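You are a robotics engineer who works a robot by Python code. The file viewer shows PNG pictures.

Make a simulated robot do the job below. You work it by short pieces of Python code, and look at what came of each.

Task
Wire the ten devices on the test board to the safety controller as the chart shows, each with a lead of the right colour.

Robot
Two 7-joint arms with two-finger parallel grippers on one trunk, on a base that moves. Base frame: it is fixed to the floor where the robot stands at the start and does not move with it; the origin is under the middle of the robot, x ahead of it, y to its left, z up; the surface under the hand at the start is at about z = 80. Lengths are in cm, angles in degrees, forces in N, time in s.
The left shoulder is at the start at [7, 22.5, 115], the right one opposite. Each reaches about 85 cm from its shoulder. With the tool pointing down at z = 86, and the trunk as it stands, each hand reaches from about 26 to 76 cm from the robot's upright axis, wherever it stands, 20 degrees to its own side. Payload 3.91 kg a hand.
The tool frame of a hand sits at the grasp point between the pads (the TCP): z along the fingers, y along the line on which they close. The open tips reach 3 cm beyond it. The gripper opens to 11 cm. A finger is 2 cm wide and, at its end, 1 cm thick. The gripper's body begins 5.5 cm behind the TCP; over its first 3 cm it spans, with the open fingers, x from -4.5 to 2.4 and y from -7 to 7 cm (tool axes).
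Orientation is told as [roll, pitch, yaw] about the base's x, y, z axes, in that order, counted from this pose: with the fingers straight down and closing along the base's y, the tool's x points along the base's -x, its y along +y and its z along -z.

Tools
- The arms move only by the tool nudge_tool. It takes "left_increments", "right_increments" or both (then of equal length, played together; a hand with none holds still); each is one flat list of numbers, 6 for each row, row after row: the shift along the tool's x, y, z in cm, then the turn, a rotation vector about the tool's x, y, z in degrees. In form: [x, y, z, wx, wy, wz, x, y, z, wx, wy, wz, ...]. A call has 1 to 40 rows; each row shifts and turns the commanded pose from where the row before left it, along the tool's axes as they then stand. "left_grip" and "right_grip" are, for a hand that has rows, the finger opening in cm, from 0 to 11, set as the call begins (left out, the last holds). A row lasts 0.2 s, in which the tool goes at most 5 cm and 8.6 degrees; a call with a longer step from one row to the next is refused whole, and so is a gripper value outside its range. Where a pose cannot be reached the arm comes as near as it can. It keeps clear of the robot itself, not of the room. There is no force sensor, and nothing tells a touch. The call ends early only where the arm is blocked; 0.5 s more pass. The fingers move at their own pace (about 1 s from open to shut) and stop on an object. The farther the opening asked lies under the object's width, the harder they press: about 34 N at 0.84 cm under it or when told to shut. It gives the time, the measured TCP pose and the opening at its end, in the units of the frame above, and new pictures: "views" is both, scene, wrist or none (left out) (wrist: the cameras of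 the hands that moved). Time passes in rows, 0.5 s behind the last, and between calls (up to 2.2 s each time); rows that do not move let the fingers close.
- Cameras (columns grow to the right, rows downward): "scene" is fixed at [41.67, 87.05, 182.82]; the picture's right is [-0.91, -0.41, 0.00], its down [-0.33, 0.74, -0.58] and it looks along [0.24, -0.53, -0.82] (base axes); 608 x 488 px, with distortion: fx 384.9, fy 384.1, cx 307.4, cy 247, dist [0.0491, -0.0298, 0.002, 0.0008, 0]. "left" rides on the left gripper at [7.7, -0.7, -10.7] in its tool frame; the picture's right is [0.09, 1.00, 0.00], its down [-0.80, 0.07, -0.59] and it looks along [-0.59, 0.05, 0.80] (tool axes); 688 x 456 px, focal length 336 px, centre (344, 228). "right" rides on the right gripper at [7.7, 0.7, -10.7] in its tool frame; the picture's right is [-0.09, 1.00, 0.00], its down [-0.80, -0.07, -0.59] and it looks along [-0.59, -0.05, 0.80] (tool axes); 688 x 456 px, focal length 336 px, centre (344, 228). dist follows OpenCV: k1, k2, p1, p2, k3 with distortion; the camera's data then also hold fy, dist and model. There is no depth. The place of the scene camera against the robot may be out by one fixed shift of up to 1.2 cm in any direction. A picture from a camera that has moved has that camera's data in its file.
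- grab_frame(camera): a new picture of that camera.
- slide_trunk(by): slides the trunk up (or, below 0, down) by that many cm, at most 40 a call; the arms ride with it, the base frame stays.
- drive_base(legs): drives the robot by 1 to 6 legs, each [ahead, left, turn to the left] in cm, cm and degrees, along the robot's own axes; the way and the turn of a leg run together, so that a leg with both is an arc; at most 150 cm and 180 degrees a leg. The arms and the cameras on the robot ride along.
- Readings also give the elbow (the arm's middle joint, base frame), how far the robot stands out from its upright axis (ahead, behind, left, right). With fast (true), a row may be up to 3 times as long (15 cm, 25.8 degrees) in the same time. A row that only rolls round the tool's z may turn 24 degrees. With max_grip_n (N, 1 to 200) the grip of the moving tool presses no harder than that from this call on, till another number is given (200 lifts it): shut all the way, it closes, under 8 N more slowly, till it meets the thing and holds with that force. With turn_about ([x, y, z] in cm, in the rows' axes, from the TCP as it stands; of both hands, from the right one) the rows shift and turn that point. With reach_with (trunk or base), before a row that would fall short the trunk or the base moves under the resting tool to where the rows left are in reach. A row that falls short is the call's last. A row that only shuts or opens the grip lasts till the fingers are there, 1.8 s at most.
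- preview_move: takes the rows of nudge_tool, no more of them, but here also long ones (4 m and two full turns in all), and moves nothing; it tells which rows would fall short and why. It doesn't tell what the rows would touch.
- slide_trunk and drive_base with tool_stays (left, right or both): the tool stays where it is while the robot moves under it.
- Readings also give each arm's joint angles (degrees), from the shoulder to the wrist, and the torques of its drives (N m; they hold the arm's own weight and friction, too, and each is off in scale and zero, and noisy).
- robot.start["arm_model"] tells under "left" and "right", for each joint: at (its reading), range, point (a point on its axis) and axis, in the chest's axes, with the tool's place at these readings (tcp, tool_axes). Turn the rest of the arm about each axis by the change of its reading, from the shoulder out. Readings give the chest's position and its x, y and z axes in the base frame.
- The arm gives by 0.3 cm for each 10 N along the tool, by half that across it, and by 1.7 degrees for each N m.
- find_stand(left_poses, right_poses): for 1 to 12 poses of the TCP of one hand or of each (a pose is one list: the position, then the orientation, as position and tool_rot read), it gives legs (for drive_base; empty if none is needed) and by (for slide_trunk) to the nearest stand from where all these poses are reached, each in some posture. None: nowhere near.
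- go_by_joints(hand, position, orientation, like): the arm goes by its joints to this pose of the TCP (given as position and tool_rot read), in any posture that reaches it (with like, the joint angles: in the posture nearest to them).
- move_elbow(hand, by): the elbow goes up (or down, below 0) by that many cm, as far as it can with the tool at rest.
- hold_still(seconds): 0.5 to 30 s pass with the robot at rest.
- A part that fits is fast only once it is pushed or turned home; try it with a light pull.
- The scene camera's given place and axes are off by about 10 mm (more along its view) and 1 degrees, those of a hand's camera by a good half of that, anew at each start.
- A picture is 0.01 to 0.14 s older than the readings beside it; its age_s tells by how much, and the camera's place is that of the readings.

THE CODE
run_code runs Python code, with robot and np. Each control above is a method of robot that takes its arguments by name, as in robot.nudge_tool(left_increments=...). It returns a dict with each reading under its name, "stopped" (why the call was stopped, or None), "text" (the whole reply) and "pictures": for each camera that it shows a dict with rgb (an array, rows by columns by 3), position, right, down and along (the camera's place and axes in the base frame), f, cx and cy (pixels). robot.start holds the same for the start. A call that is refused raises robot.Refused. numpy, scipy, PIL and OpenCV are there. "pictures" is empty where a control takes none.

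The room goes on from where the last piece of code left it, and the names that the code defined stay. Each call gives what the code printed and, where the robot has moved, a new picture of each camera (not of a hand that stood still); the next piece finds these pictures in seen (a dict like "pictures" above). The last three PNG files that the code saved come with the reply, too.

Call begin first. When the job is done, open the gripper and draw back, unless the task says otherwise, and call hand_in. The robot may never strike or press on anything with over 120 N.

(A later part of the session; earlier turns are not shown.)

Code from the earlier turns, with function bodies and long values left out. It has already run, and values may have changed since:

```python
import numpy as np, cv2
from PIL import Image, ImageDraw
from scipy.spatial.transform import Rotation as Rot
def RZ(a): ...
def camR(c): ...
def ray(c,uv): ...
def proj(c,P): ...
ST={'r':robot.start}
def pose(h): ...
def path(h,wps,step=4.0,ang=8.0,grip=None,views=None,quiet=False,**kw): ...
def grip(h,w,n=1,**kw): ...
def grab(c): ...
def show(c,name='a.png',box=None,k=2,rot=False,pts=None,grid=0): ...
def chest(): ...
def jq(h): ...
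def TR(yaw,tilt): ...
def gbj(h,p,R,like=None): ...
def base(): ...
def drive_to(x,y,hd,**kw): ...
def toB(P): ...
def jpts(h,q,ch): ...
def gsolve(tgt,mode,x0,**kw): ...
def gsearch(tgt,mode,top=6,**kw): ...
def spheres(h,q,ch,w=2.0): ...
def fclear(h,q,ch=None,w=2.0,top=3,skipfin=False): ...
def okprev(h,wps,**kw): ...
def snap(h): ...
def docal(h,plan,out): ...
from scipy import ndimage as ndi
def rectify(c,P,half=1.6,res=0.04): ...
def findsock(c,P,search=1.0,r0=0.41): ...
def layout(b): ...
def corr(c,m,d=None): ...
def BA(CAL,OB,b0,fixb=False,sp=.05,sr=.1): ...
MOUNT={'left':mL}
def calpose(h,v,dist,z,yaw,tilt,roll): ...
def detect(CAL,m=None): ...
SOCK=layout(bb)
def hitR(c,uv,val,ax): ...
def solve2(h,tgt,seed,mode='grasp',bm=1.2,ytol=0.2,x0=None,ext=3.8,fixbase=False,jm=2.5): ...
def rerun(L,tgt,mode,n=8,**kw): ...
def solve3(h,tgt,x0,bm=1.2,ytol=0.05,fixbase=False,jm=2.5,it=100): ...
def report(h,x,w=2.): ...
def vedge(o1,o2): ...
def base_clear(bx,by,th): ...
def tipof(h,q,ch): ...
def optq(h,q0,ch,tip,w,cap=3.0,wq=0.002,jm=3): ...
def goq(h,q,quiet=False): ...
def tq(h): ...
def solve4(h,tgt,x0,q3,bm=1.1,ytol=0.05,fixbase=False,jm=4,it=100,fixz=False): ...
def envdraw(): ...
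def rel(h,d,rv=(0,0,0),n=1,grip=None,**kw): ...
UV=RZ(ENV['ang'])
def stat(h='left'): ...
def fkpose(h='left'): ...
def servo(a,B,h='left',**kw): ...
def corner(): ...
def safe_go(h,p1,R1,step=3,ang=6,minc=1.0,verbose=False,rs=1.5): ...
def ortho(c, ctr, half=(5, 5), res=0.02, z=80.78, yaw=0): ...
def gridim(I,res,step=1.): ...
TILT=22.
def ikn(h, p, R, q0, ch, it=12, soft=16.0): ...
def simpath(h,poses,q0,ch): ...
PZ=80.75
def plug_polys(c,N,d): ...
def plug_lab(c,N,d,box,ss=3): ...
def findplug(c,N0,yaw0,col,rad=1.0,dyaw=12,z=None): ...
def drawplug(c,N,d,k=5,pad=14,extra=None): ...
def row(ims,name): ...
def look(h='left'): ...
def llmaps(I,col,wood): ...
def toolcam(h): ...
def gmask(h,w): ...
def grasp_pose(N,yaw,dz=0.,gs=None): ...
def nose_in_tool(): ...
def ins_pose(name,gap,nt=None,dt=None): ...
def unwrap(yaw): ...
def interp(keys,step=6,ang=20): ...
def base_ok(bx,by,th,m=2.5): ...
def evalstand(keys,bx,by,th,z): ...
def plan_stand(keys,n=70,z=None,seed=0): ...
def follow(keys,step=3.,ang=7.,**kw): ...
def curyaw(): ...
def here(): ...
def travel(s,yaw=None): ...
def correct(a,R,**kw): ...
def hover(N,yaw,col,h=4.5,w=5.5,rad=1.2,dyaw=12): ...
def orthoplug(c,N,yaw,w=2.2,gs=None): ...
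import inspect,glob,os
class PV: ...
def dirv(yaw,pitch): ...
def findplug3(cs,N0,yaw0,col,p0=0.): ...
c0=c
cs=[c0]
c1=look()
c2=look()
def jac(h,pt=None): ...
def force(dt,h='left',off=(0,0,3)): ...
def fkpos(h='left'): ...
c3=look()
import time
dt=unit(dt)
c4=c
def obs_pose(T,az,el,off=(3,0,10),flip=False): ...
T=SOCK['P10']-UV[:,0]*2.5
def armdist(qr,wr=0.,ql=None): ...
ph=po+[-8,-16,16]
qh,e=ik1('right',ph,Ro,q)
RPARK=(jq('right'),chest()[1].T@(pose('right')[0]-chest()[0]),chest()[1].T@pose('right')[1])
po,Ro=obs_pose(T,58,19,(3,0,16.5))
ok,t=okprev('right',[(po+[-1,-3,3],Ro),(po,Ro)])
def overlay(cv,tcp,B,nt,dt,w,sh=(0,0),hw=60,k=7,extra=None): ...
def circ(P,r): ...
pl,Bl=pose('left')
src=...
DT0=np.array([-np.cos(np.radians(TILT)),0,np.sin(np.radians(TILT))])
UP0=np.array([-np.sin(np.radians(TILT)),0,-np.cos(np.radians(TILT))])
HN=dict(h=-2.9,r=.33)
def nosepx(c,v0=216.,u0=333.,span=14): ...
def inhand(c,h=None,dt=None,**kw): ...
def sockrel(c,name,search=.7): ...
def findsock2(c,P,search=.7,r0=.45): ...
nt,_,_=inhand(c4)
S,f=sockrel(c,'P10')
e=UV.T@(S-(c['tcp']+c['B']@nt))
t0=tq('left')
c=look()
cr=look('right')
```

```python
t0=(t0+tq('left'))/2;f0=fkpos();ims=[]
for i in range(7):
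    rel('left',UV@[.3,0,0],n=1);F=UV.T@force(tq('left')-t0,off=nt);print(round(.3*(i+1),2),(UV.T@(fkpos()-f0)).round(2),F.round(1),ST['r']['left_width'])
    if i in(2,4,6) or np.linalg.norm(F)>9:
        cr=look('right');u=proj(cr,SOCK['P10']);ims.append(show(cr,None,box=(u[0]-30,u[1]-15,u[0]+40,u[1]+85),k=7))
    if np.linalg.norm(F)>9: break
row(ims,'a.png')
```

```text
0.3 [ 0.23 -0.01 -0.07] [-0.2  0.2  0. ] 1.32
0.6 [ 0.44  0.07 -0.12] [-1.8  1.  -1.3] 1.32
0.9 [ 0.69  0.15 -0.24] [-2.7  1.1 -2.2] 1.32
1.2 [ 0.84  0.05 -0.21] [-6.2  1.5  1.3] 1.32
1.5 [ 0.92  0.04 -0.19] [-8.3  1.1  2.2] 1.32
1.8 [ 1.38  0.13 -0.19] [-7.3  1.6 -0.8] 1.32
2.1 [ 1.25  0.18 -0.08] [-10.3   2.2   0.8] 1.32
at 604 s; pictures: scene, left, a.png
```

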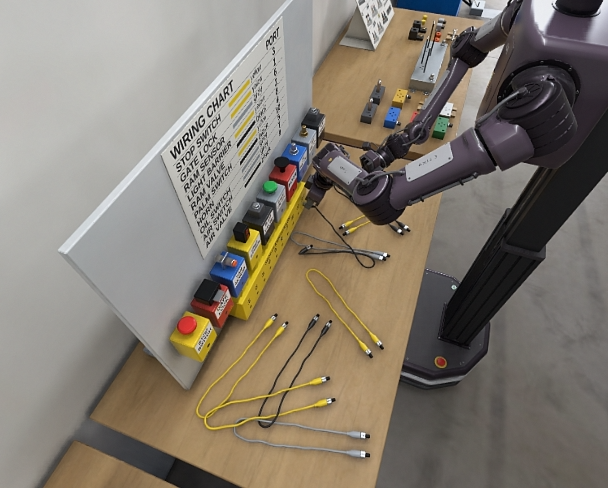

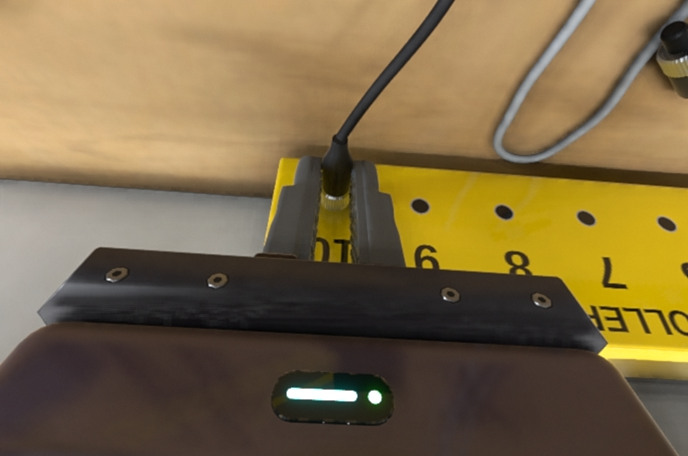

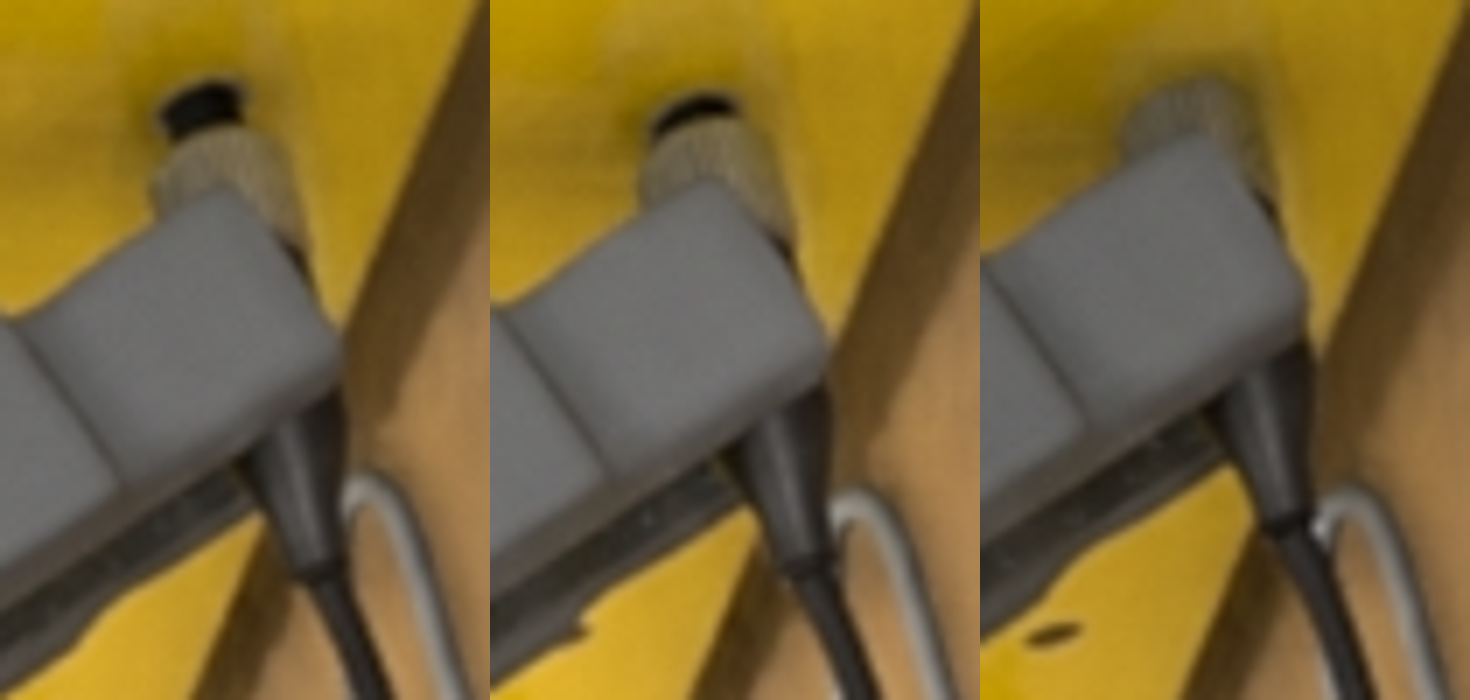

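```python
ims=[];s=2.1
for d in(.25,.25,-.5,-.4,-.3,-.25,-.2):
    rel('left',UV@[d,0,0],n=1);s+=d;F=UV.T@force(tq('left')-t0,off=nt);print(round(s,2),(UV.T@(fkpos()-f0)).round(2),F.round(1),ST['r']['left_width'])
    cr=look('right');u=proj(cr,SOCK['P10']) if not ims else u;ims.append(show(cr,None,box=(u[0]-22,u[1]-15,u[0]+33,u[1]+75),k=4.5))
    if F[0]>3.5: break
row(ims,'a.png')
```

```text
2.35 [ 1.31  0.14 -0.05] [-13.8   2.5   1.7] 1.32
2.6 [ 1.27  0.19 -0.11] [-16.2   1.7   1.8] 1.32
2.1 [ 1.34  0.24 -0.18] [-11.9   1.9   0.8] 1.32
1.7 [ 1.39  0.1  -0.26] [-6.5  0.8 -1.3] 1.32
1.4 [ 1.37  0.07 -0.11] [-2.   1.  -2.4] 1.32
1.15 [ 1.24  0.08 -0.16] [ 0.5  1.3 -2.2] 1.32
0.95 [ 1.35  0.17 -0.21] [ 5.1  1.5 -5.3] 1.32
at 607 s; pictures: scene, a.png
```

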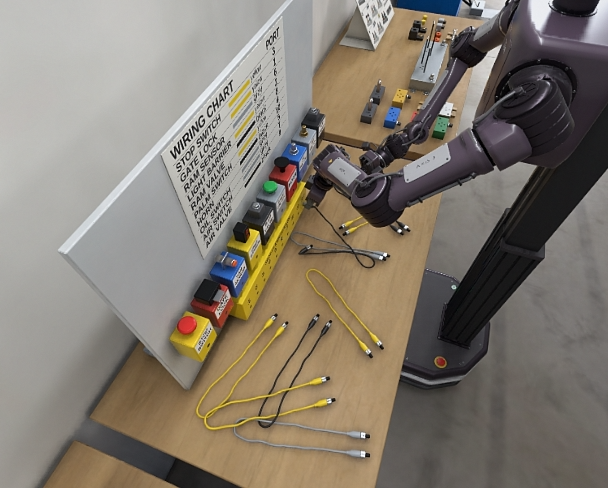

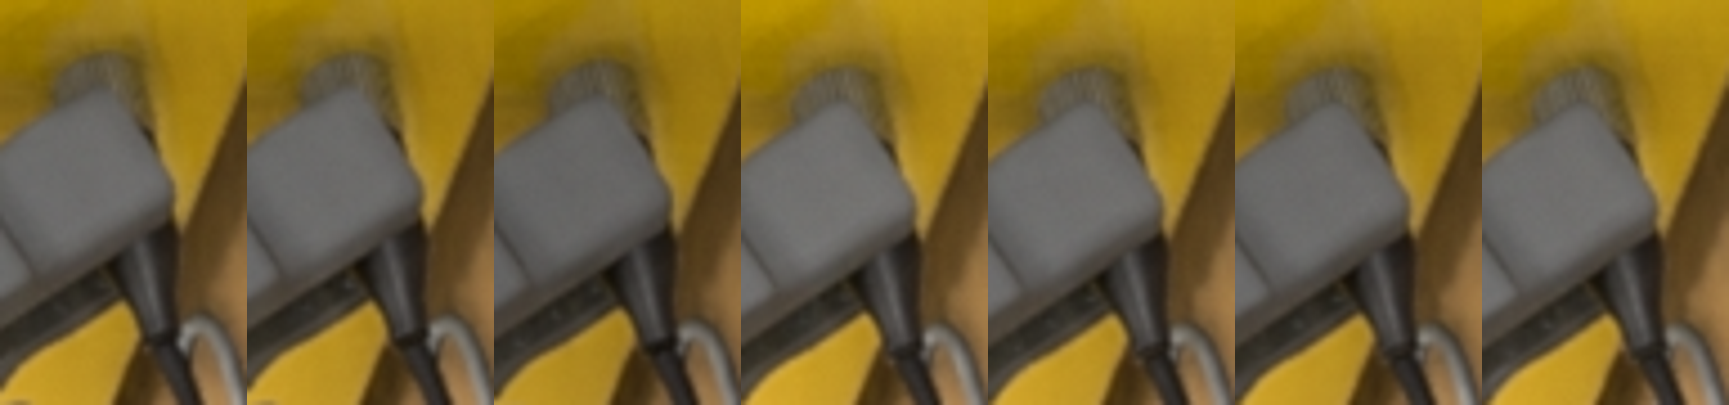

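```python
rel('left',UV@[.9,0,0],n=1);print(UV.T@force(tq('left')-t0,off=nt));rel('left',UV@[-.55,0,0],n=1);print(UV.T@force(tq('left')-t0,off=nt))
chome=look();print(UV.T@(SOCK['P10']-chome['tcp']-chome['B']@nt))
grip('left',2.6)
c5=look()
p,B=pose('left');rel('left',-B[:,2]*5,n=3)
c6=look();cr=look('right');u=proj(cr,SOCK['P10'])
row([show(cr,None,box=(u[0]-40,u[1]-20,u[0]+60,u[1]+100),k=5),show(c5,None,box=(260,110,420,270),k=3.7),show(c6,None,box=(260,70,420,230),k=3.7)],'a.png')
```

```text
[-6.13  2.32 -1.76]
[-0.83  2.16 -0.73]
[-0.93 -0.21  0.19]
at 610 s; pictures: scene, left, a.png
```

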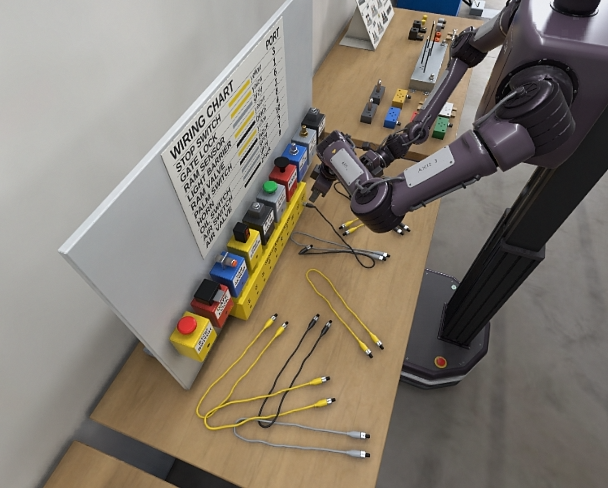

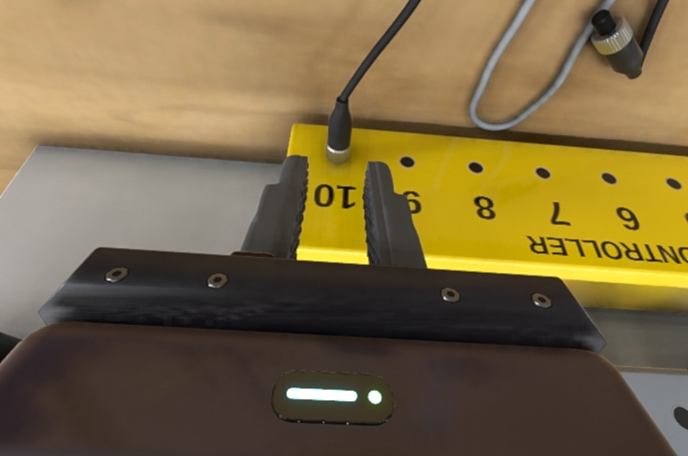

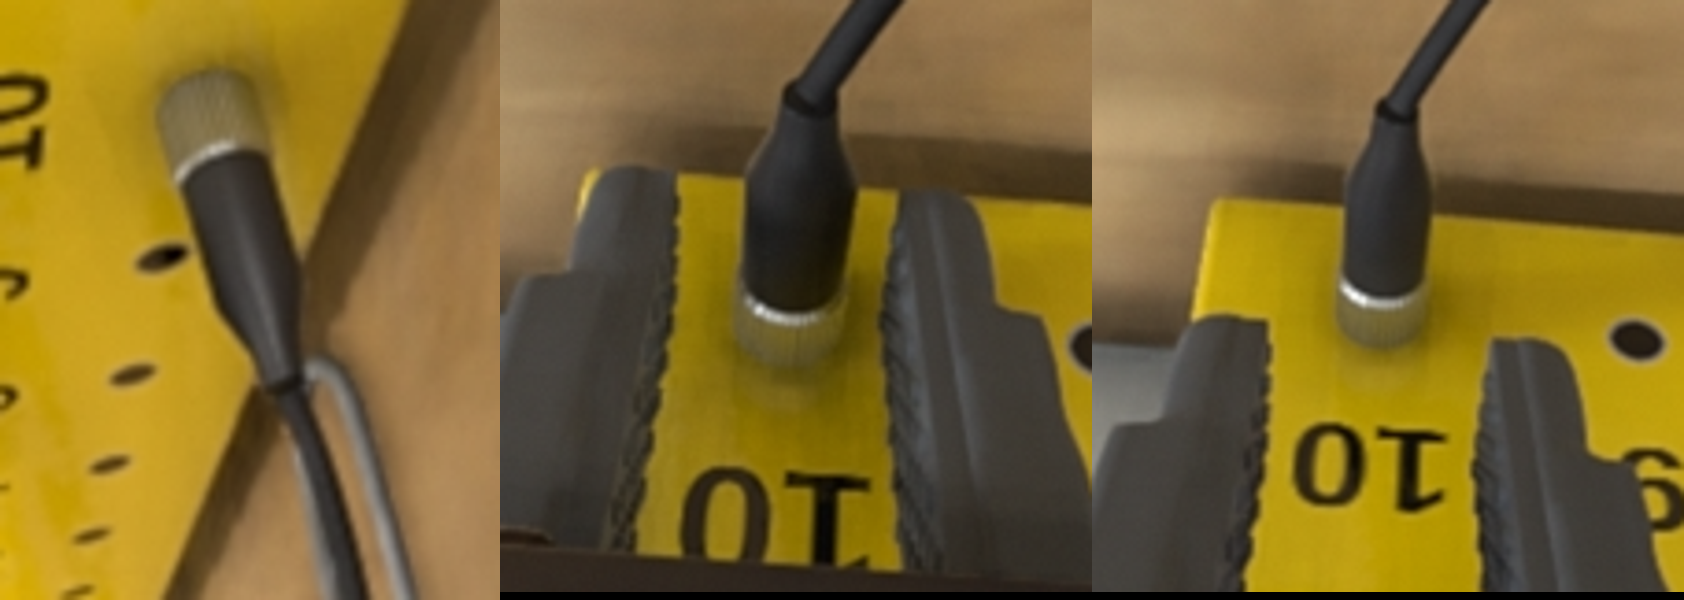

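```python
ok,t=okprev('right',[(po+[-1,-3,3],Ro),(ph,Ro)]);print(ok)
path('right',[(po+[-1,-3,3],Ro),(ph,Ro)],step=4)
cc,CC=chest();gbj('right',cc+CC@RPARK[1],CC@RPARK[2],RPARK[0])
tc=toolcam('left');tcR=camR(tc)
def poses3(c):
    Bc=camR(c)@tcR.T;pc=c['position']-Bc@tc['position']
    P,A,a,B=jpts('left',c['q'],chest())
    return pc,Bc,a,B
for c_ in [c0,cs[1],cs[2],c1,c2,c3,c4,chome,c5,c6]:
    pc,Bc,a,B=poses3(c_)
    print((pc-c_['tcp']).round(2),np.degrees(Rot.from_matrix(Bc@c_['B'].T).as_rotvec()).round(2),(a-c_['tcp']).round(2),np.degrees(Rot.from_matrix(B@c_['B'].T).as_rotvec()).round(2))
print([k for k in c6 if k!='rgb'])
```

```text
True
right at [ 58.03 -19.59 105.46] [-71.0, 0.5, 147.9] err [0.02 0.28 0.18] 0.5 w 0.01
right gbj [ 49.44 -78.86 137.26] [-0.2, -64.9, -51.5] [ 96.7 139.5 -74.4 107.  -47.4 -18.9 100.2] elbow [10.47, -46.45, 139.05]
[-0.23  0.17  0.04] [-0.02 -0.03  0.05] [-0.17 -0.3   0.06] [ 0.14 -0.12  0.09]
[-0.06 -0.01  0.14] [-0.13  0.01 -0.12] [-0.24 -0.14  0.04] [ 0.09 -0.04 -0.15]
[-0.03 -0.03  0.1 ] [ 0.08 -0.04 -0.03] [-0.15 -0.28  0.11] [ 0.23 -0.13 -0.03]
[ 0.1   0.14 -0.09] [-0.03 -0.    0.09] [-0.01 -0.22 -0.2 ] [ 0.19 -0.09 -0.05]
[-0.19  0.08  0.04] [ 0.09 -0.07  0.04] [-0.18 -0.28 -0.11] [ 0.32 -0.1   0.04]
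[-0.12  0.1  -0.01] [ 0.01  0.19 -0.05] [-0.21 -0.29  0.06] [ 0.09  0.09 -0.07]
[-0.13  0.09 -0.08] [ 0.03 -0.17  0.02] [-0.15 -0.04 -0.11] [ 0.21 -0.2   0.05]
[-0.08 -0.07 -0.06] [-0.05  0.01  0.16] [-0.3  -0.4  -0.01] [ 0.2  -0.29  0.05]
[-0.1  -0.01  0.05] [-0.04  0.05 -0.01] [-0.4  -0.28 -0.22] [ 0.   -0.03 -0.02]
[-0.06  0.09 -0.02] [ 0.05 -0.07  0.02] [-0.31 -0.4  -0.13] [ 0.03 -0.27  0.02]
['position', 'right', 'down', 'along', 'f', 'cx', 'cy', 'age_s', 'tcp', 'B', 'hand', 'w', 'q', 'base']
at 616 s; pictures: scene, right
```

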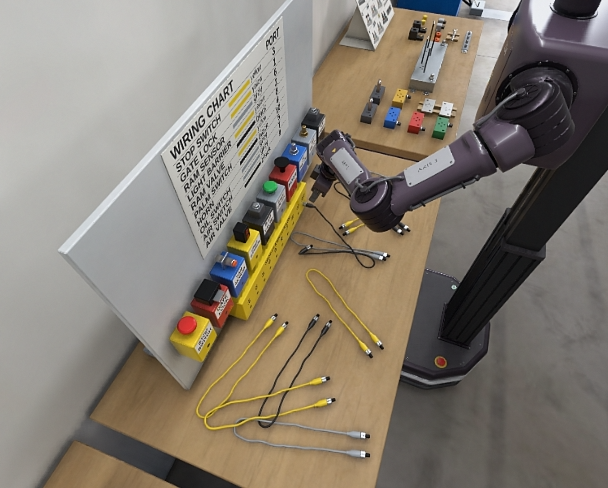

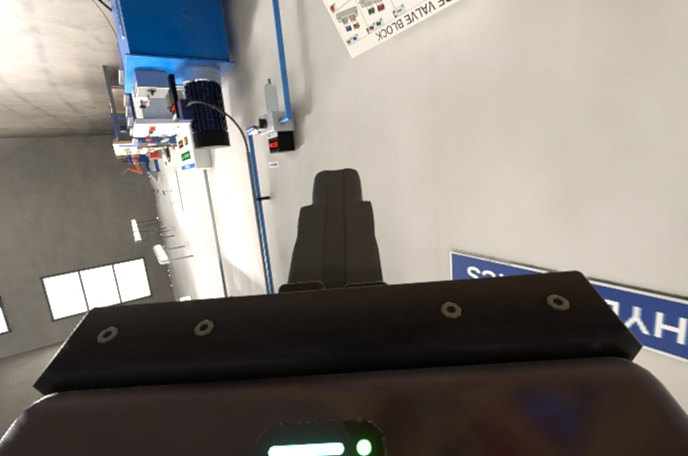

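```python
src='''
def fuse(c):
    tc=toolcam(c['hand']);tcR=camR(tc);c=dict(c)
    Bc=camR(c)@tcR.T;B=Rot.from_matrix([Bc,c['B']]).mean().as_matrix();p=(c['position']-B@tc['position']+c['tcp'])/2
    R=B@tcR;c.update(tcp=p,B=B,position=p+B@tc['position'],right=R[:,0],down=R[:,1],along=R[:,2]);return c
def look(h='left'): return fuse(corr(snap(h),MOUNT[h]))
'''
open('lib15.py','w').write(src);exec(src)
for c_ in(c2,c3,c4): print(inhand(fuse(c_)))
nt=inhand(fuse(c4))[0]
for c_ in(fuse(c4),fuse(chome),fuse(c5)):
    for k in('P10','P9','P8','P7'):
        s=sockrel(c_,k)
        if s: print(k,(UV.T@(s[0]+SOCK['P10']-SOCK[k]-c_['tcp']-c_['B']@nt)).round(2),(UV.T@(s[0]-SOCK[k])).round(2),round(s[1][1],3))
    print()
show(chome,'a.png',box=(260,110,420,270),k=5,pts=proj(fuse(chome),[SOCK['P10'],SOCK['P9']]))
```

```text
(array([-2.75,  0.16,  4.24]), array([333.1 , 216.51]), np.float64(139.2182117647059))
(array([-2.75,  0.15,  4.24]), array([333.03, 216.49]), np.float64(134.57735294117649))
(array([-2.74,  0.13,  4.23]), array([332.59, 216.3 ]), np.float64(129.72101176470596))
P10 [ 3.17  0.05 -0.28] [ 0.    0.06 -0.08] 0.457
P8 [ 3.17  0.08 -0.28] [-0.    0.09 -0.08] 0.456
P7 [ 3.17  0.1  -0.29] [-0.    0.11 -0.09] 0.457

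P9 [-1.11  0.02  0.03] [ 0.    0.1  -0.19] 0.46
P8 [-1.11  0.02  0.04] [-0.    0.1  -0.19] 0.461
P7 [-1.11  0.03  0.03] [ 0.    0.11 -0.19] 0.464

P9 [-1.19  0.15 -0.08] [0.   0.05 0.07] 0.459
P8 [-1.19  0.13 -0.07] [-0.    0.03  0.08] 0.458
P7 [-1.19  0.11 -0.07] [-0.    0.01  0.08] 0.461
at 616 s; pictures: a.png
```

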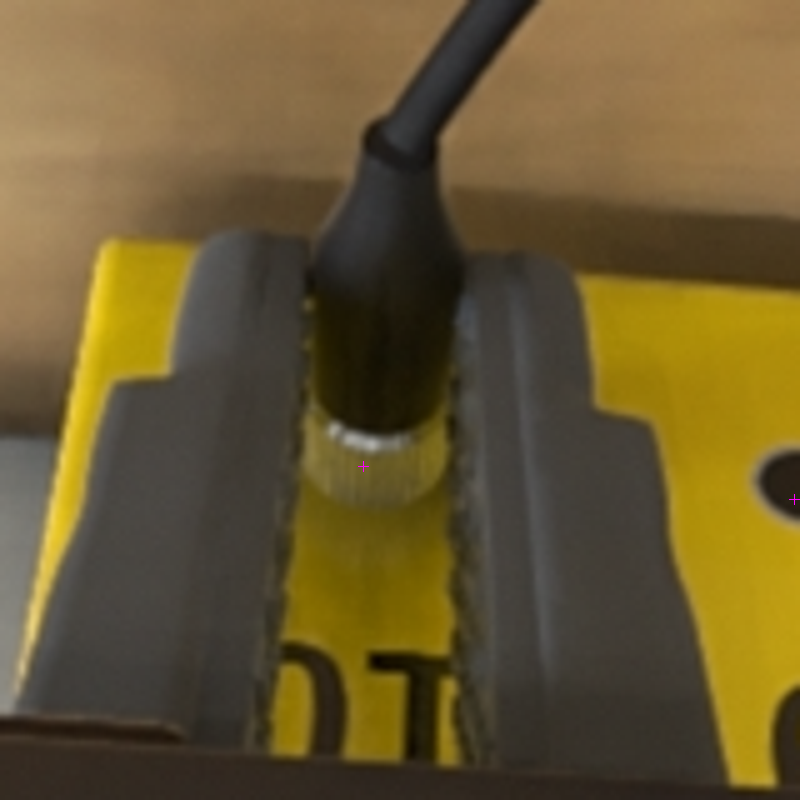

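```python
import dis
src='''
def mosaic(cs,xr=(28,82),yr=(-28,88),res=.075,z=80.4,name='m.png',marks=None):
    xs=np.arange(xr[1],xr[0],-res);ys=np.arange(yr[1],yr[0],-res);X=np.stack(np.broadcast_arrays(xs[:,None],ys[None],z),-1).astype(float)
    best=np.full(X.shape[:2],-1e9);out=np.zeros(X.shape[:2]+(3,),np.uint8)
    for c in cs:
        q=(X-c['position'])@camR(c);zz=np.maximum(q[...,2],1e-3);u=(q[...,0]/zz*c['f']+c['cx']).astype(np.float32);v=(q[...,1]/zz*c['f']+c['cy']).astype(np.float32)
        I=cv2.remap(c['rgb'],u,v,cv2.INTER_CUBIC);M=cv2.remap(1-gmask(c['hand'],c['w']),u,v,cv2.INTER_NEAREST)*(q[...,2]>1)
        s=np.where(M>0,-np.linalg.norm(X-c['position'],axis=2),-1e9);k=s>best;out[k]=I[k];best[k]=s[k]
    J=Image.fromarray(out);D=ImageDraw.Draw(J)
    for x in range(int(np.ceil(xr[0]/5))*5,int(xr[1])+1,5):
        r=(xr[1]-x)/res;D.line([0,r,10,r],fill=(0,255,255));D.text((12,r-5),str(x),fill=(0,255,255))
        for y in range(int(np.ceil(yr[0]/5))*5,int(yr[1])+1,5):
            k=(yr[1]-y)/res
            if x%10==0 and y%10==0: D.line([k-3,r,k+3,r],fill=(0,0,255));D.line([k,r-3,k,r+3],fill=(0,0,255))
    for y in range(int(np.ceil(yr[0]/5))*5,int(yr[1])+1,5):
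        k=(yr[1]-y)/res;D.line([k,J.height-10,k,J.height],fill=(0,255,255));D.text((k-6,J.height-22),str(y),fill=(0,255,255))
    if marks is not None:
        for m in marks: k=(yr[1]-m[1])/res;r=(xr[1]-m[0])/res;D.ellipse([k-3,r-3,k+3,r+3],outline=(255,0,0))
    if name: J.save(name)
    return J
def survey(pts,z=104,tilt=0,w=11):
    out=[];yw=base()[2]
    for x,y in pts:
        wp=[([x,y,z],TR(yw,tilt))];ok,t=okprev('left',wp)
        if not ok: print('skip',x,y,t[:150]);continue
        path('left',wp,step=4.5,grip=w,quiet=True);out.append(look())
    return out
'''
open('lib16.py','w').write(src);exec(src)
p,y=here();print(follow([(p,y),(p+[-8,0,8],y)]))
SV=survey([(58,2),(42,2),(42,25),(58,25),(56,48),(42,48)],z=102)
mosaic(SV)
```

```text
True
skip 58 2 left hand would fall short: row 3 (row 3: joint 5, 7 at its end (1 is at the shoulder); short by 1.2 cm and 2.0 degrees; another posture of the arm re
skip 42 2 left hand would fall short: row 3, 4, 5, 6, 7 (row 3: joint 5, 7 at its end (1 is at the shoulder); short by 3.6 cm and 3.0 degrees; the last pose is
at 625 s; pictures: scene, left, m.png
```

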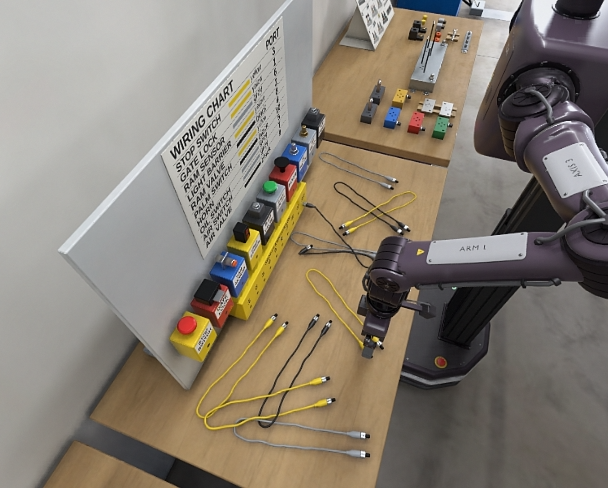

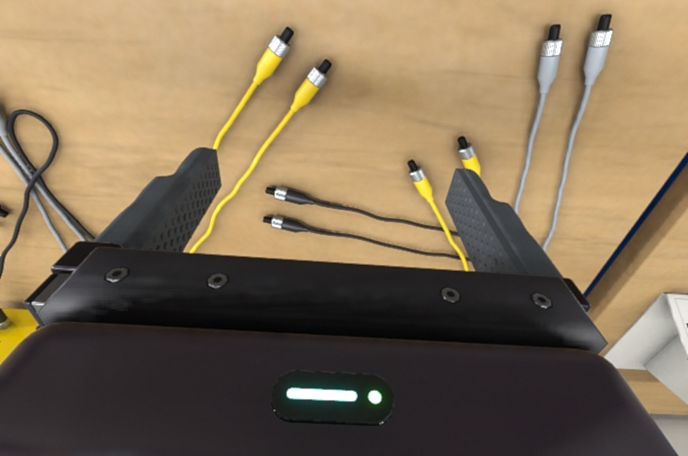

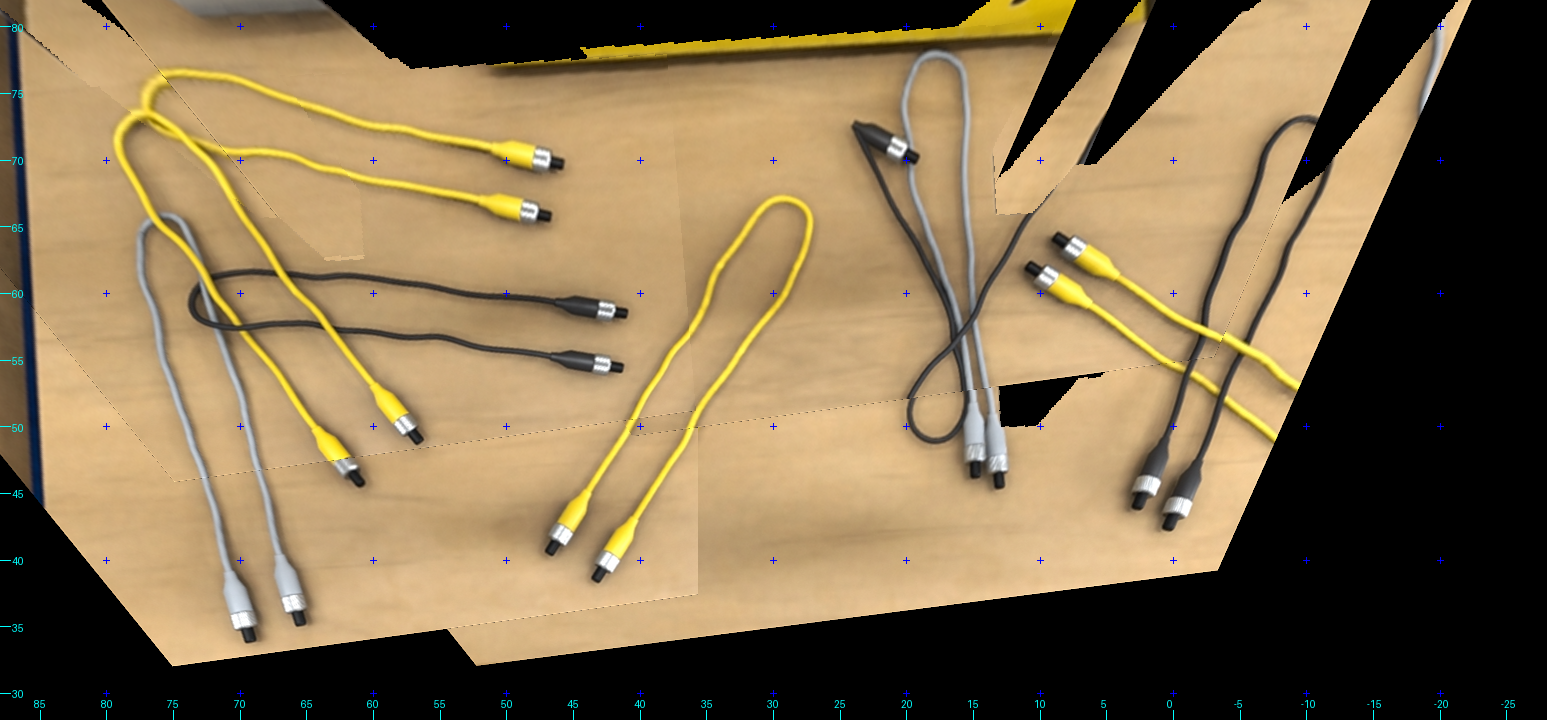

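```python
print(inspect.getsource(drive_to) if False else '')
cc,CC=chest();path('left',[(cc+CC@[40,24,-36],TR(3,0))],quiet=True)
print(base_ok(21,-22,3,1.5),base_ok(14,-22,3,1.5),toB([21,-22,0]),toB([14,-26,0]))
drive_to(10,-4,3);drive_to(10,-28,3);print(base())
SR=survey([(58,-16),(44,-16),(44,4),(60,4)],z=102)
mosaic(SR,xr=(32,88),yr=(-34,34),res=.06)
```

```text
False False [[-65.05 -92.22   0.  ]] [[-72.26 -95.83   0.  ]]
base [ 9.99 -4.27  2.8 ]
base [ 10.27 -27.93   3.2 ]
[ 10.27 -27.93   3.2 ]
at 639 s; pictures: scene, right, left, m.png
```

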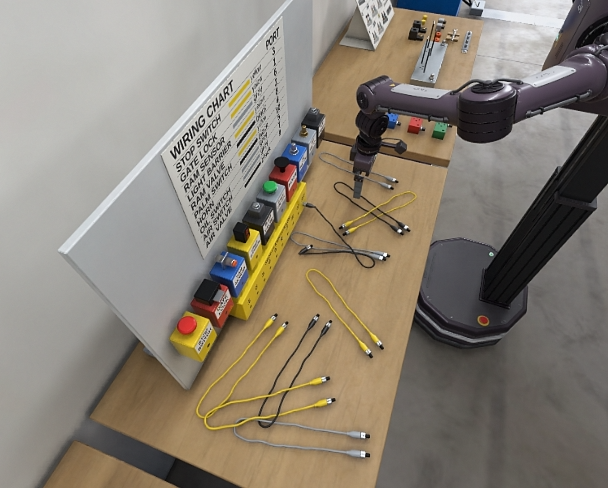

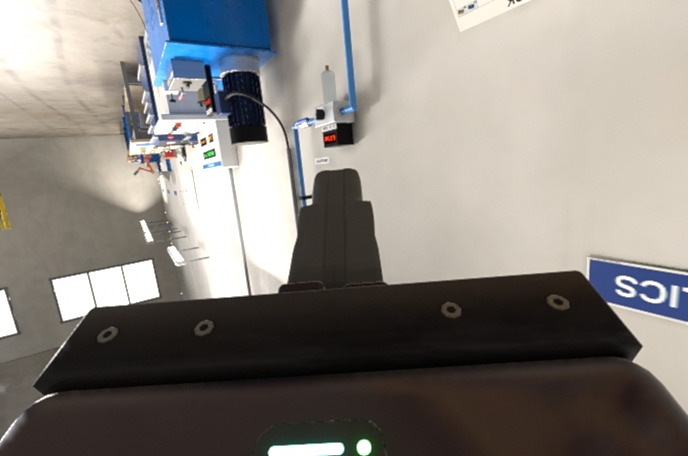

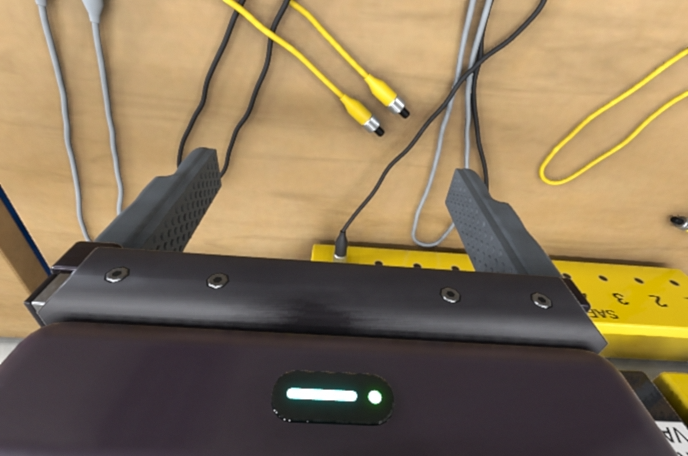

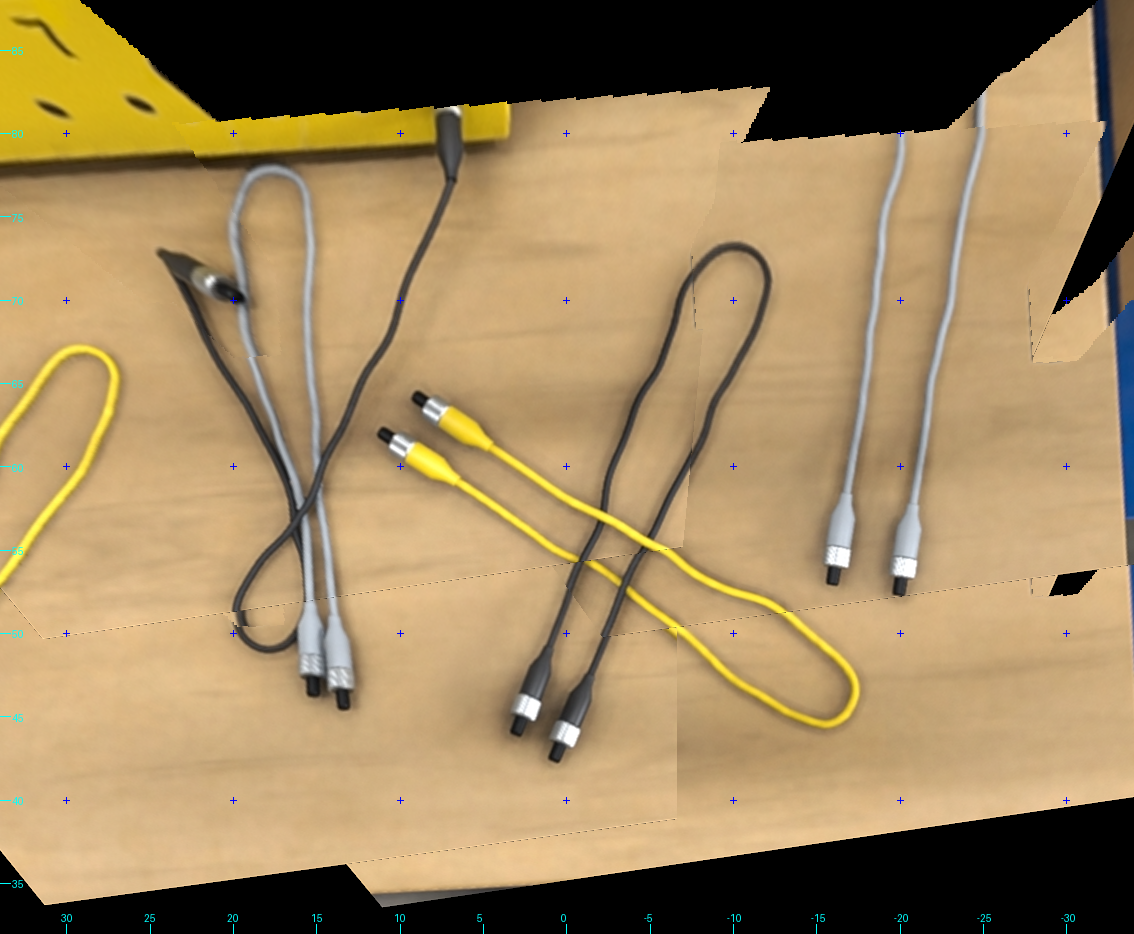

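```python
src='''
ZG=83.6
NT0=np.array([-2.75,.15,4.24])
def grasp_pose(N,yaw,dz=0.,gs=None):
    R=TR(yaw,TILT);nt=NT0+DT0*(0 if gs is None else gs-3.0);p=np.array([N[0],N[1],80.7])-R@nt;p[2]=ZG+dz;return p,R
def nose_in_tool(): return NT0.copy(),DT0.copy()
def bestview(cs,N):
    L=[]
    for c in cs:
        u=proj(c,N);M=gmask(c['hand'],c['w'])
        if 25<u[0]<663 and 25<u[1]<240 and not M[int(u[1])-22:int(u[1])+22,int(u[0])-22:int(u[0])+22].any(): L.append((np.linalg.norm(N-c['position']),c))
    return min(L,key=lambda t:t[0])[1]
def locate(cs,x,y,yaw,col,rad=.8):
    N=np.array([x,y,PZ]);c=bestview(cs,N-RZ(yaw)[:,0]*2.7);N,yaw,s=findplug(c,N,yaw,col,rad,12);print(col,N.round(2),round(yaw,1),round(s,2));return N,yaw,c
'''
open('lib17.py','w').write(src);exec(src)
N,yw,c=locate(SR,42.6,.6,160,'K');Nb,ywb,cb=locate(SR,44.2,3,160,'K');print('sep',(Nb-N)@RZ(yw)[:,1])
row([drawplug(c,N,RZ(yw)[:,0]),drawplug(cb,Nb,RZ(ywb)[:,0])],'a.png')
yw=unwrap(yw);ai,_=ins_pose('P9',-1.1);ag,_=grasp_pose(N,yw)
keys=[(ai,3),(ai+[-6,-4,5],3),([62,-10,104],-20),([47,-2,118],-90),([46,-1,100],yw),(ag,yw)]
t=time.time();print(plan_stand(keys),time.time()-t)
print(plan_stand([([47,-2,118],-60),([46,-1,100],yw),(ag,yw)]))
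```

```text
K [42.31  0.87 80.75] 156.7 1.42
K [43.85  3.11 80.75] 158.5 1.4
sep -2.6658569864273156
(14.101639778247787, np.float64(10.27), np.float64(-27.92), np.float64(3.2), np.float64(140.58)) 0.05239748954772949
(14.461518060310368, np.float64(10.27), np.float64(-27.92), np.float64(3.2), np.float64(140.58))
at 639 s; pictures: a.png
```

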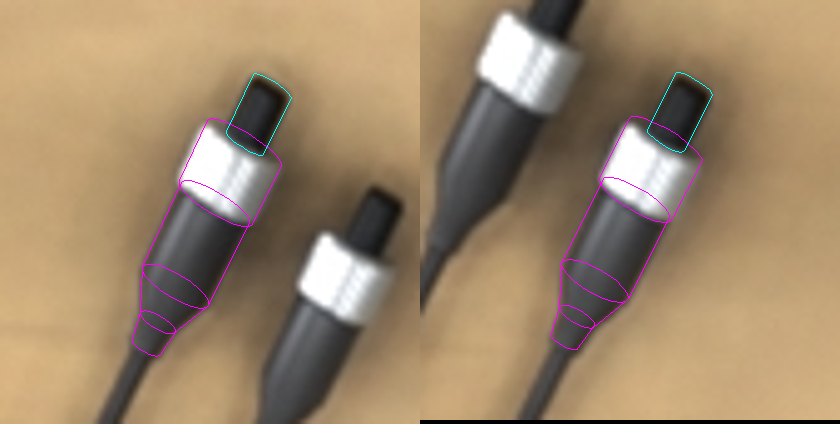

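```python
src='''
HELD={}
def cmd_to(a,R=None,n=2,c=None,**kw):
    # relative move from the fused present pose
    c=c or look();rv=np.zeros(3) if R is None else np.degrees(Rot.from_matrix(R@c['B'].T).as_rotvec())
    return rel('left',a-c['tcp'],rv,n=n,**kw)
def approach(N,yaw,col,w=2.1,side=0.,gs=None,rad=.8):
    yaw=unwrap(yaw);a,R=grasp_pose(N,yaw,4.0,gs);p,y=here();zt=max(a[2]+6,min(p[2],99))
    if not follow([(p,y),([a[0],a[1],zt],yaw),(a,yaw)],step=4,ang=8,grip=5.0): return None
    c=look();N,yaw,s=findplug(c,N,yaw,col,rad,12);I1=drawplug(c,N,RZ(yaw)[:,0]);I2=orthoplug(c,N+RZ(yaw)[:,1]*side,yaw,w,gs)
    print('plug',N.round(2),round(yaw,1),'score',round(s,2),fclear('left',jq('left'),skipfin=True,top=2))
    HELD.update(N=N,yaw=yaw,col=col,c=c,ims=[I1,I2],s=s);return N,yaw
def take(w=2.1,side=0.,gs=None,dz=0.,refit=True):
    N,yaw,col=HELD['N'],HELD['yaw'],HELD['col'];off=RZ(yaw)[:,1]*side
    a,R=grasp_pose(N+off,yaw,1.9+dz,gs);cmd_to(a,R,n=3,grip=w);t0=tq('left');c=look()
    if refit:
        N2,y2,s=findplug(c,N,yaw,col,.01,0)
        if np.linalg.norm(N2-N)<.45 and abs(y2-yaw)<6: N=(N+N2)/2
        print('refit',(RZ(yaw).T@(N2-HELD['N'])).round(2),round(y2-yaw,1),round(s,2))
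    a,R=grasp_pose(N+off,yaw,dz,gs);cmd_to(a,None,n=3,c=c);c1=look();F=force(tq('left')-t0)
    print('down: dz',round(c1['tcp'][2]-ZG,2),'F',F.round(1))
    if c1['tcp'][2]-ZG-dz>.3 and F[2]>3:
        rel('left',[0,0,2.5],n=2);HELD['ims'].append(show(c1,None,box=(260,110,420,270),k=2.6));print('BLOCKED');return False
    if abs(side)>.05: rel('left',-off,n=2,grip=0)
    wd=grip('left',0);c2=look();z=(c1['tcp'][2]+c2['tcp'][2])/2
    rel('left',[0,0,2.2],n=2);c3=look();h=80.7-z;nt,px,s=inhand(c3,h)
    print('width',wd,c3['w'],'h',round(h,2),'nose',nt.round(2),px.round(1),round(s))
    HELD.update(h=h,nt=nt,px=px);HELD['ims']+=[show(c_,None,box=(270,110,400,240),k=3.2,pts=[px]) for c_ in(c1,c3)]
    return 1.2<c3['w']<1.5
'''
open('lib18.py','w').write(src);exec(src)
p,y=here();print(follow([(p,y),([50,2,100],-30)]))
if approach(N,yw,'K',w=2.0,side=.15) and HELD['s']>.9: print(take(w=2.0,side=.15))
row(HELD['ims'],'a.png')
```

```text
True
plug [42.52  0.48 80.75] -203.4 score 1.47 [(11.6, 'body', 'table'), (13.9, 'box', 'table')]
refit [ 0.02 -0.12  0.  ] -0.3 1.45
down: dz -0.04 F [ 0.5 -0.1  1.2]
width 1.35 1.35 h -2.91 nose [-2.76  0.16  4.26] [333.2 216.5] 143
True
at 653 s; pictures: scene, left, a.png
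```

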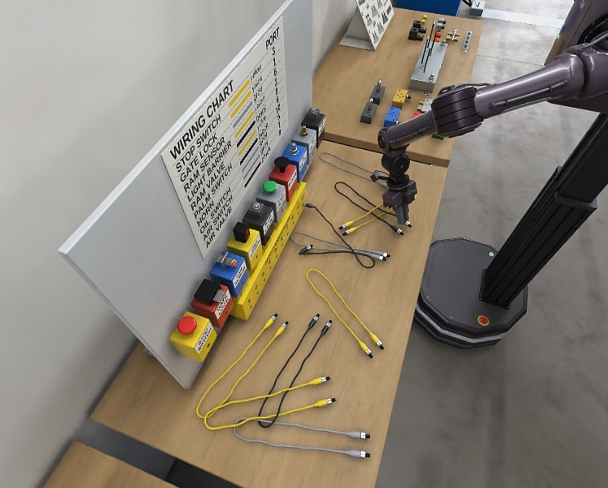

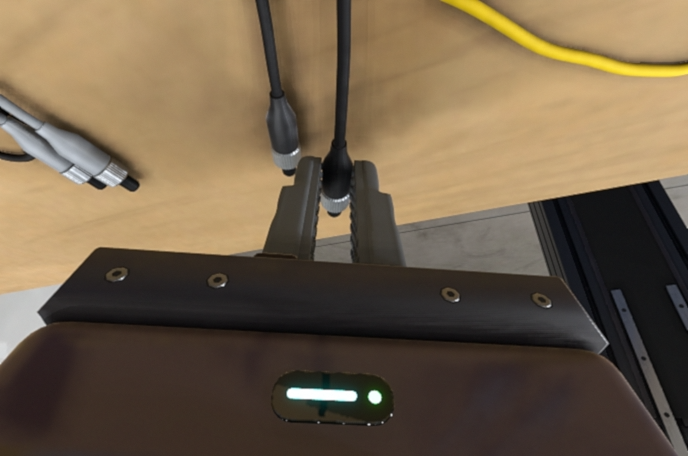

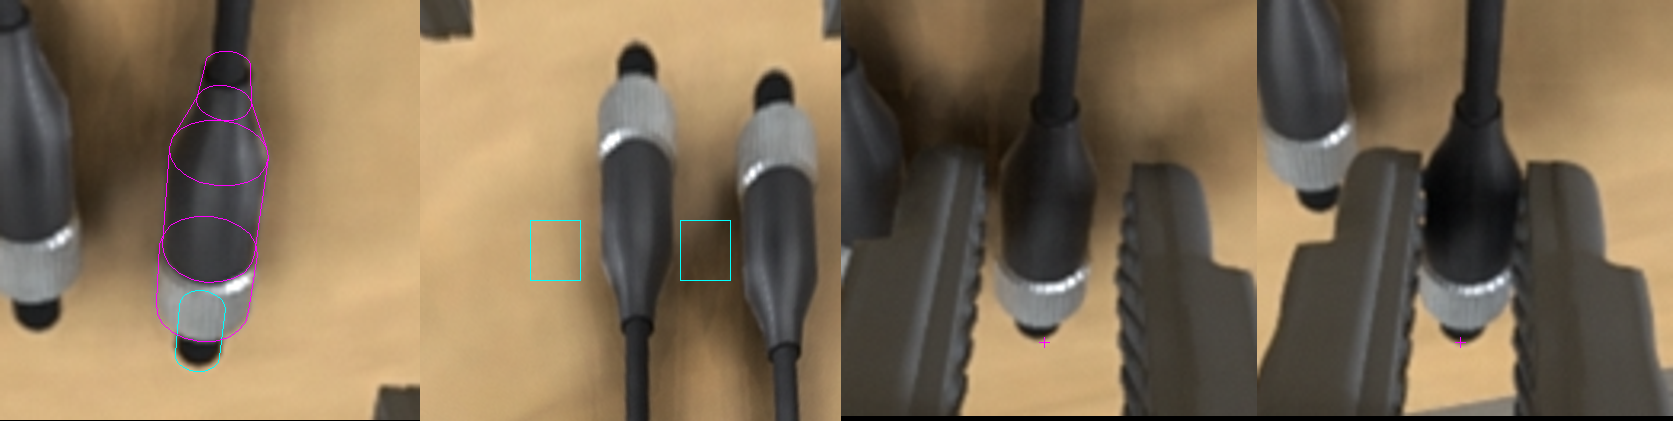

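```python
def scene(box=(230,130,470,330),k=4,name=None): return show(grab('scene'),name,box=box,k=k)
p,y=here();ims=[]
print(follow([(p,y),([38,2,100],y)],step=2));ims.append(scene((290,130,450,290),4))
print(follow([here(),([37,2,119],-150)],step=2));ims.append(scene((290,130,450,290),4))
row(ims,'a.png');print(jq('left'))
```

```text
True
True
[ 144.8   71.5 -144.8  129.6  -84.3   32.2  -13.6]
at 661 s; pictures: scene, left, a.png
```

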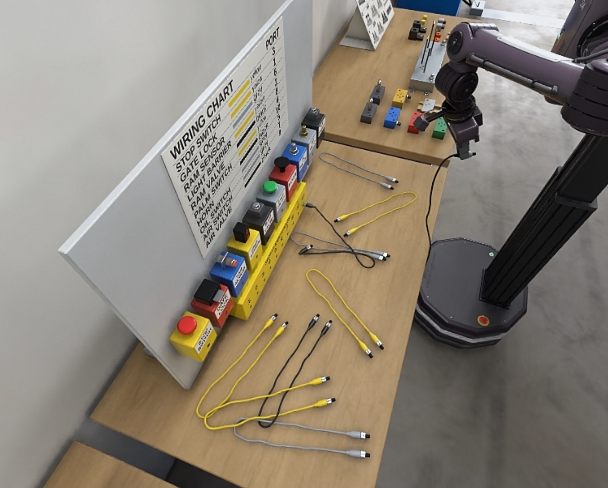

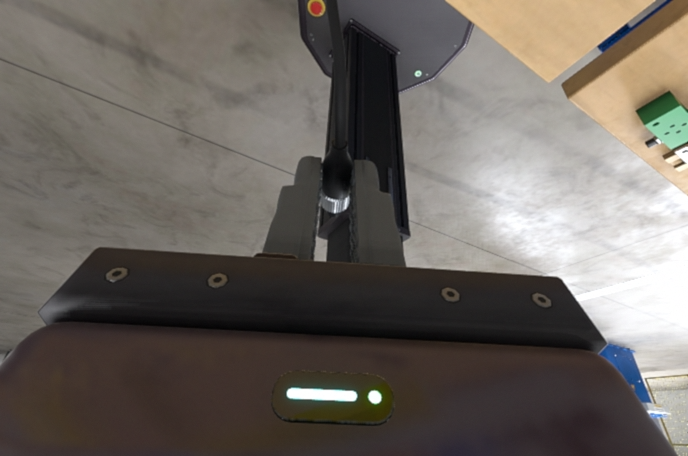

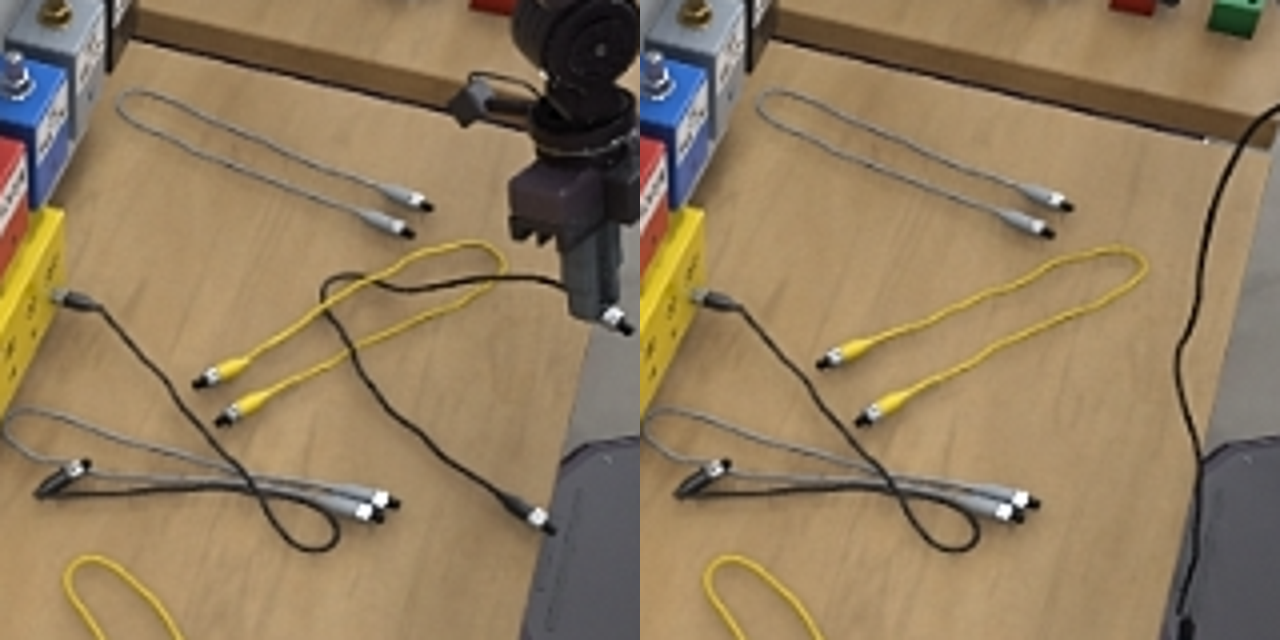

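```python
ims=[];t0=tq('left')
print(follow([here(),([50,0,121],-80),([58,-4,122],-20)],step=1.8));ims.append(scene((290,110,470,330),3));print(jq('left'))
print(follow([here(),([70,-10,123],3)],step=1.2));ims.append(scene((290,110,470,330),3));print(jq('left'),fclear('left',jq('left')))
row(ims,'a.png')
```

```text
True
[ 124.5   58.8 -120.4  118.9  -63.3    2.2  126.4]
True
[ 115.8   30.3 -115.4   89.9  -66.2    3.   149.5] [(13.7, 'fin', 'dev'), (13.8, 'fin', 'board'), (13.9, 'box', 'board')]
at 674 s; pictures: scene, left, a.png
```

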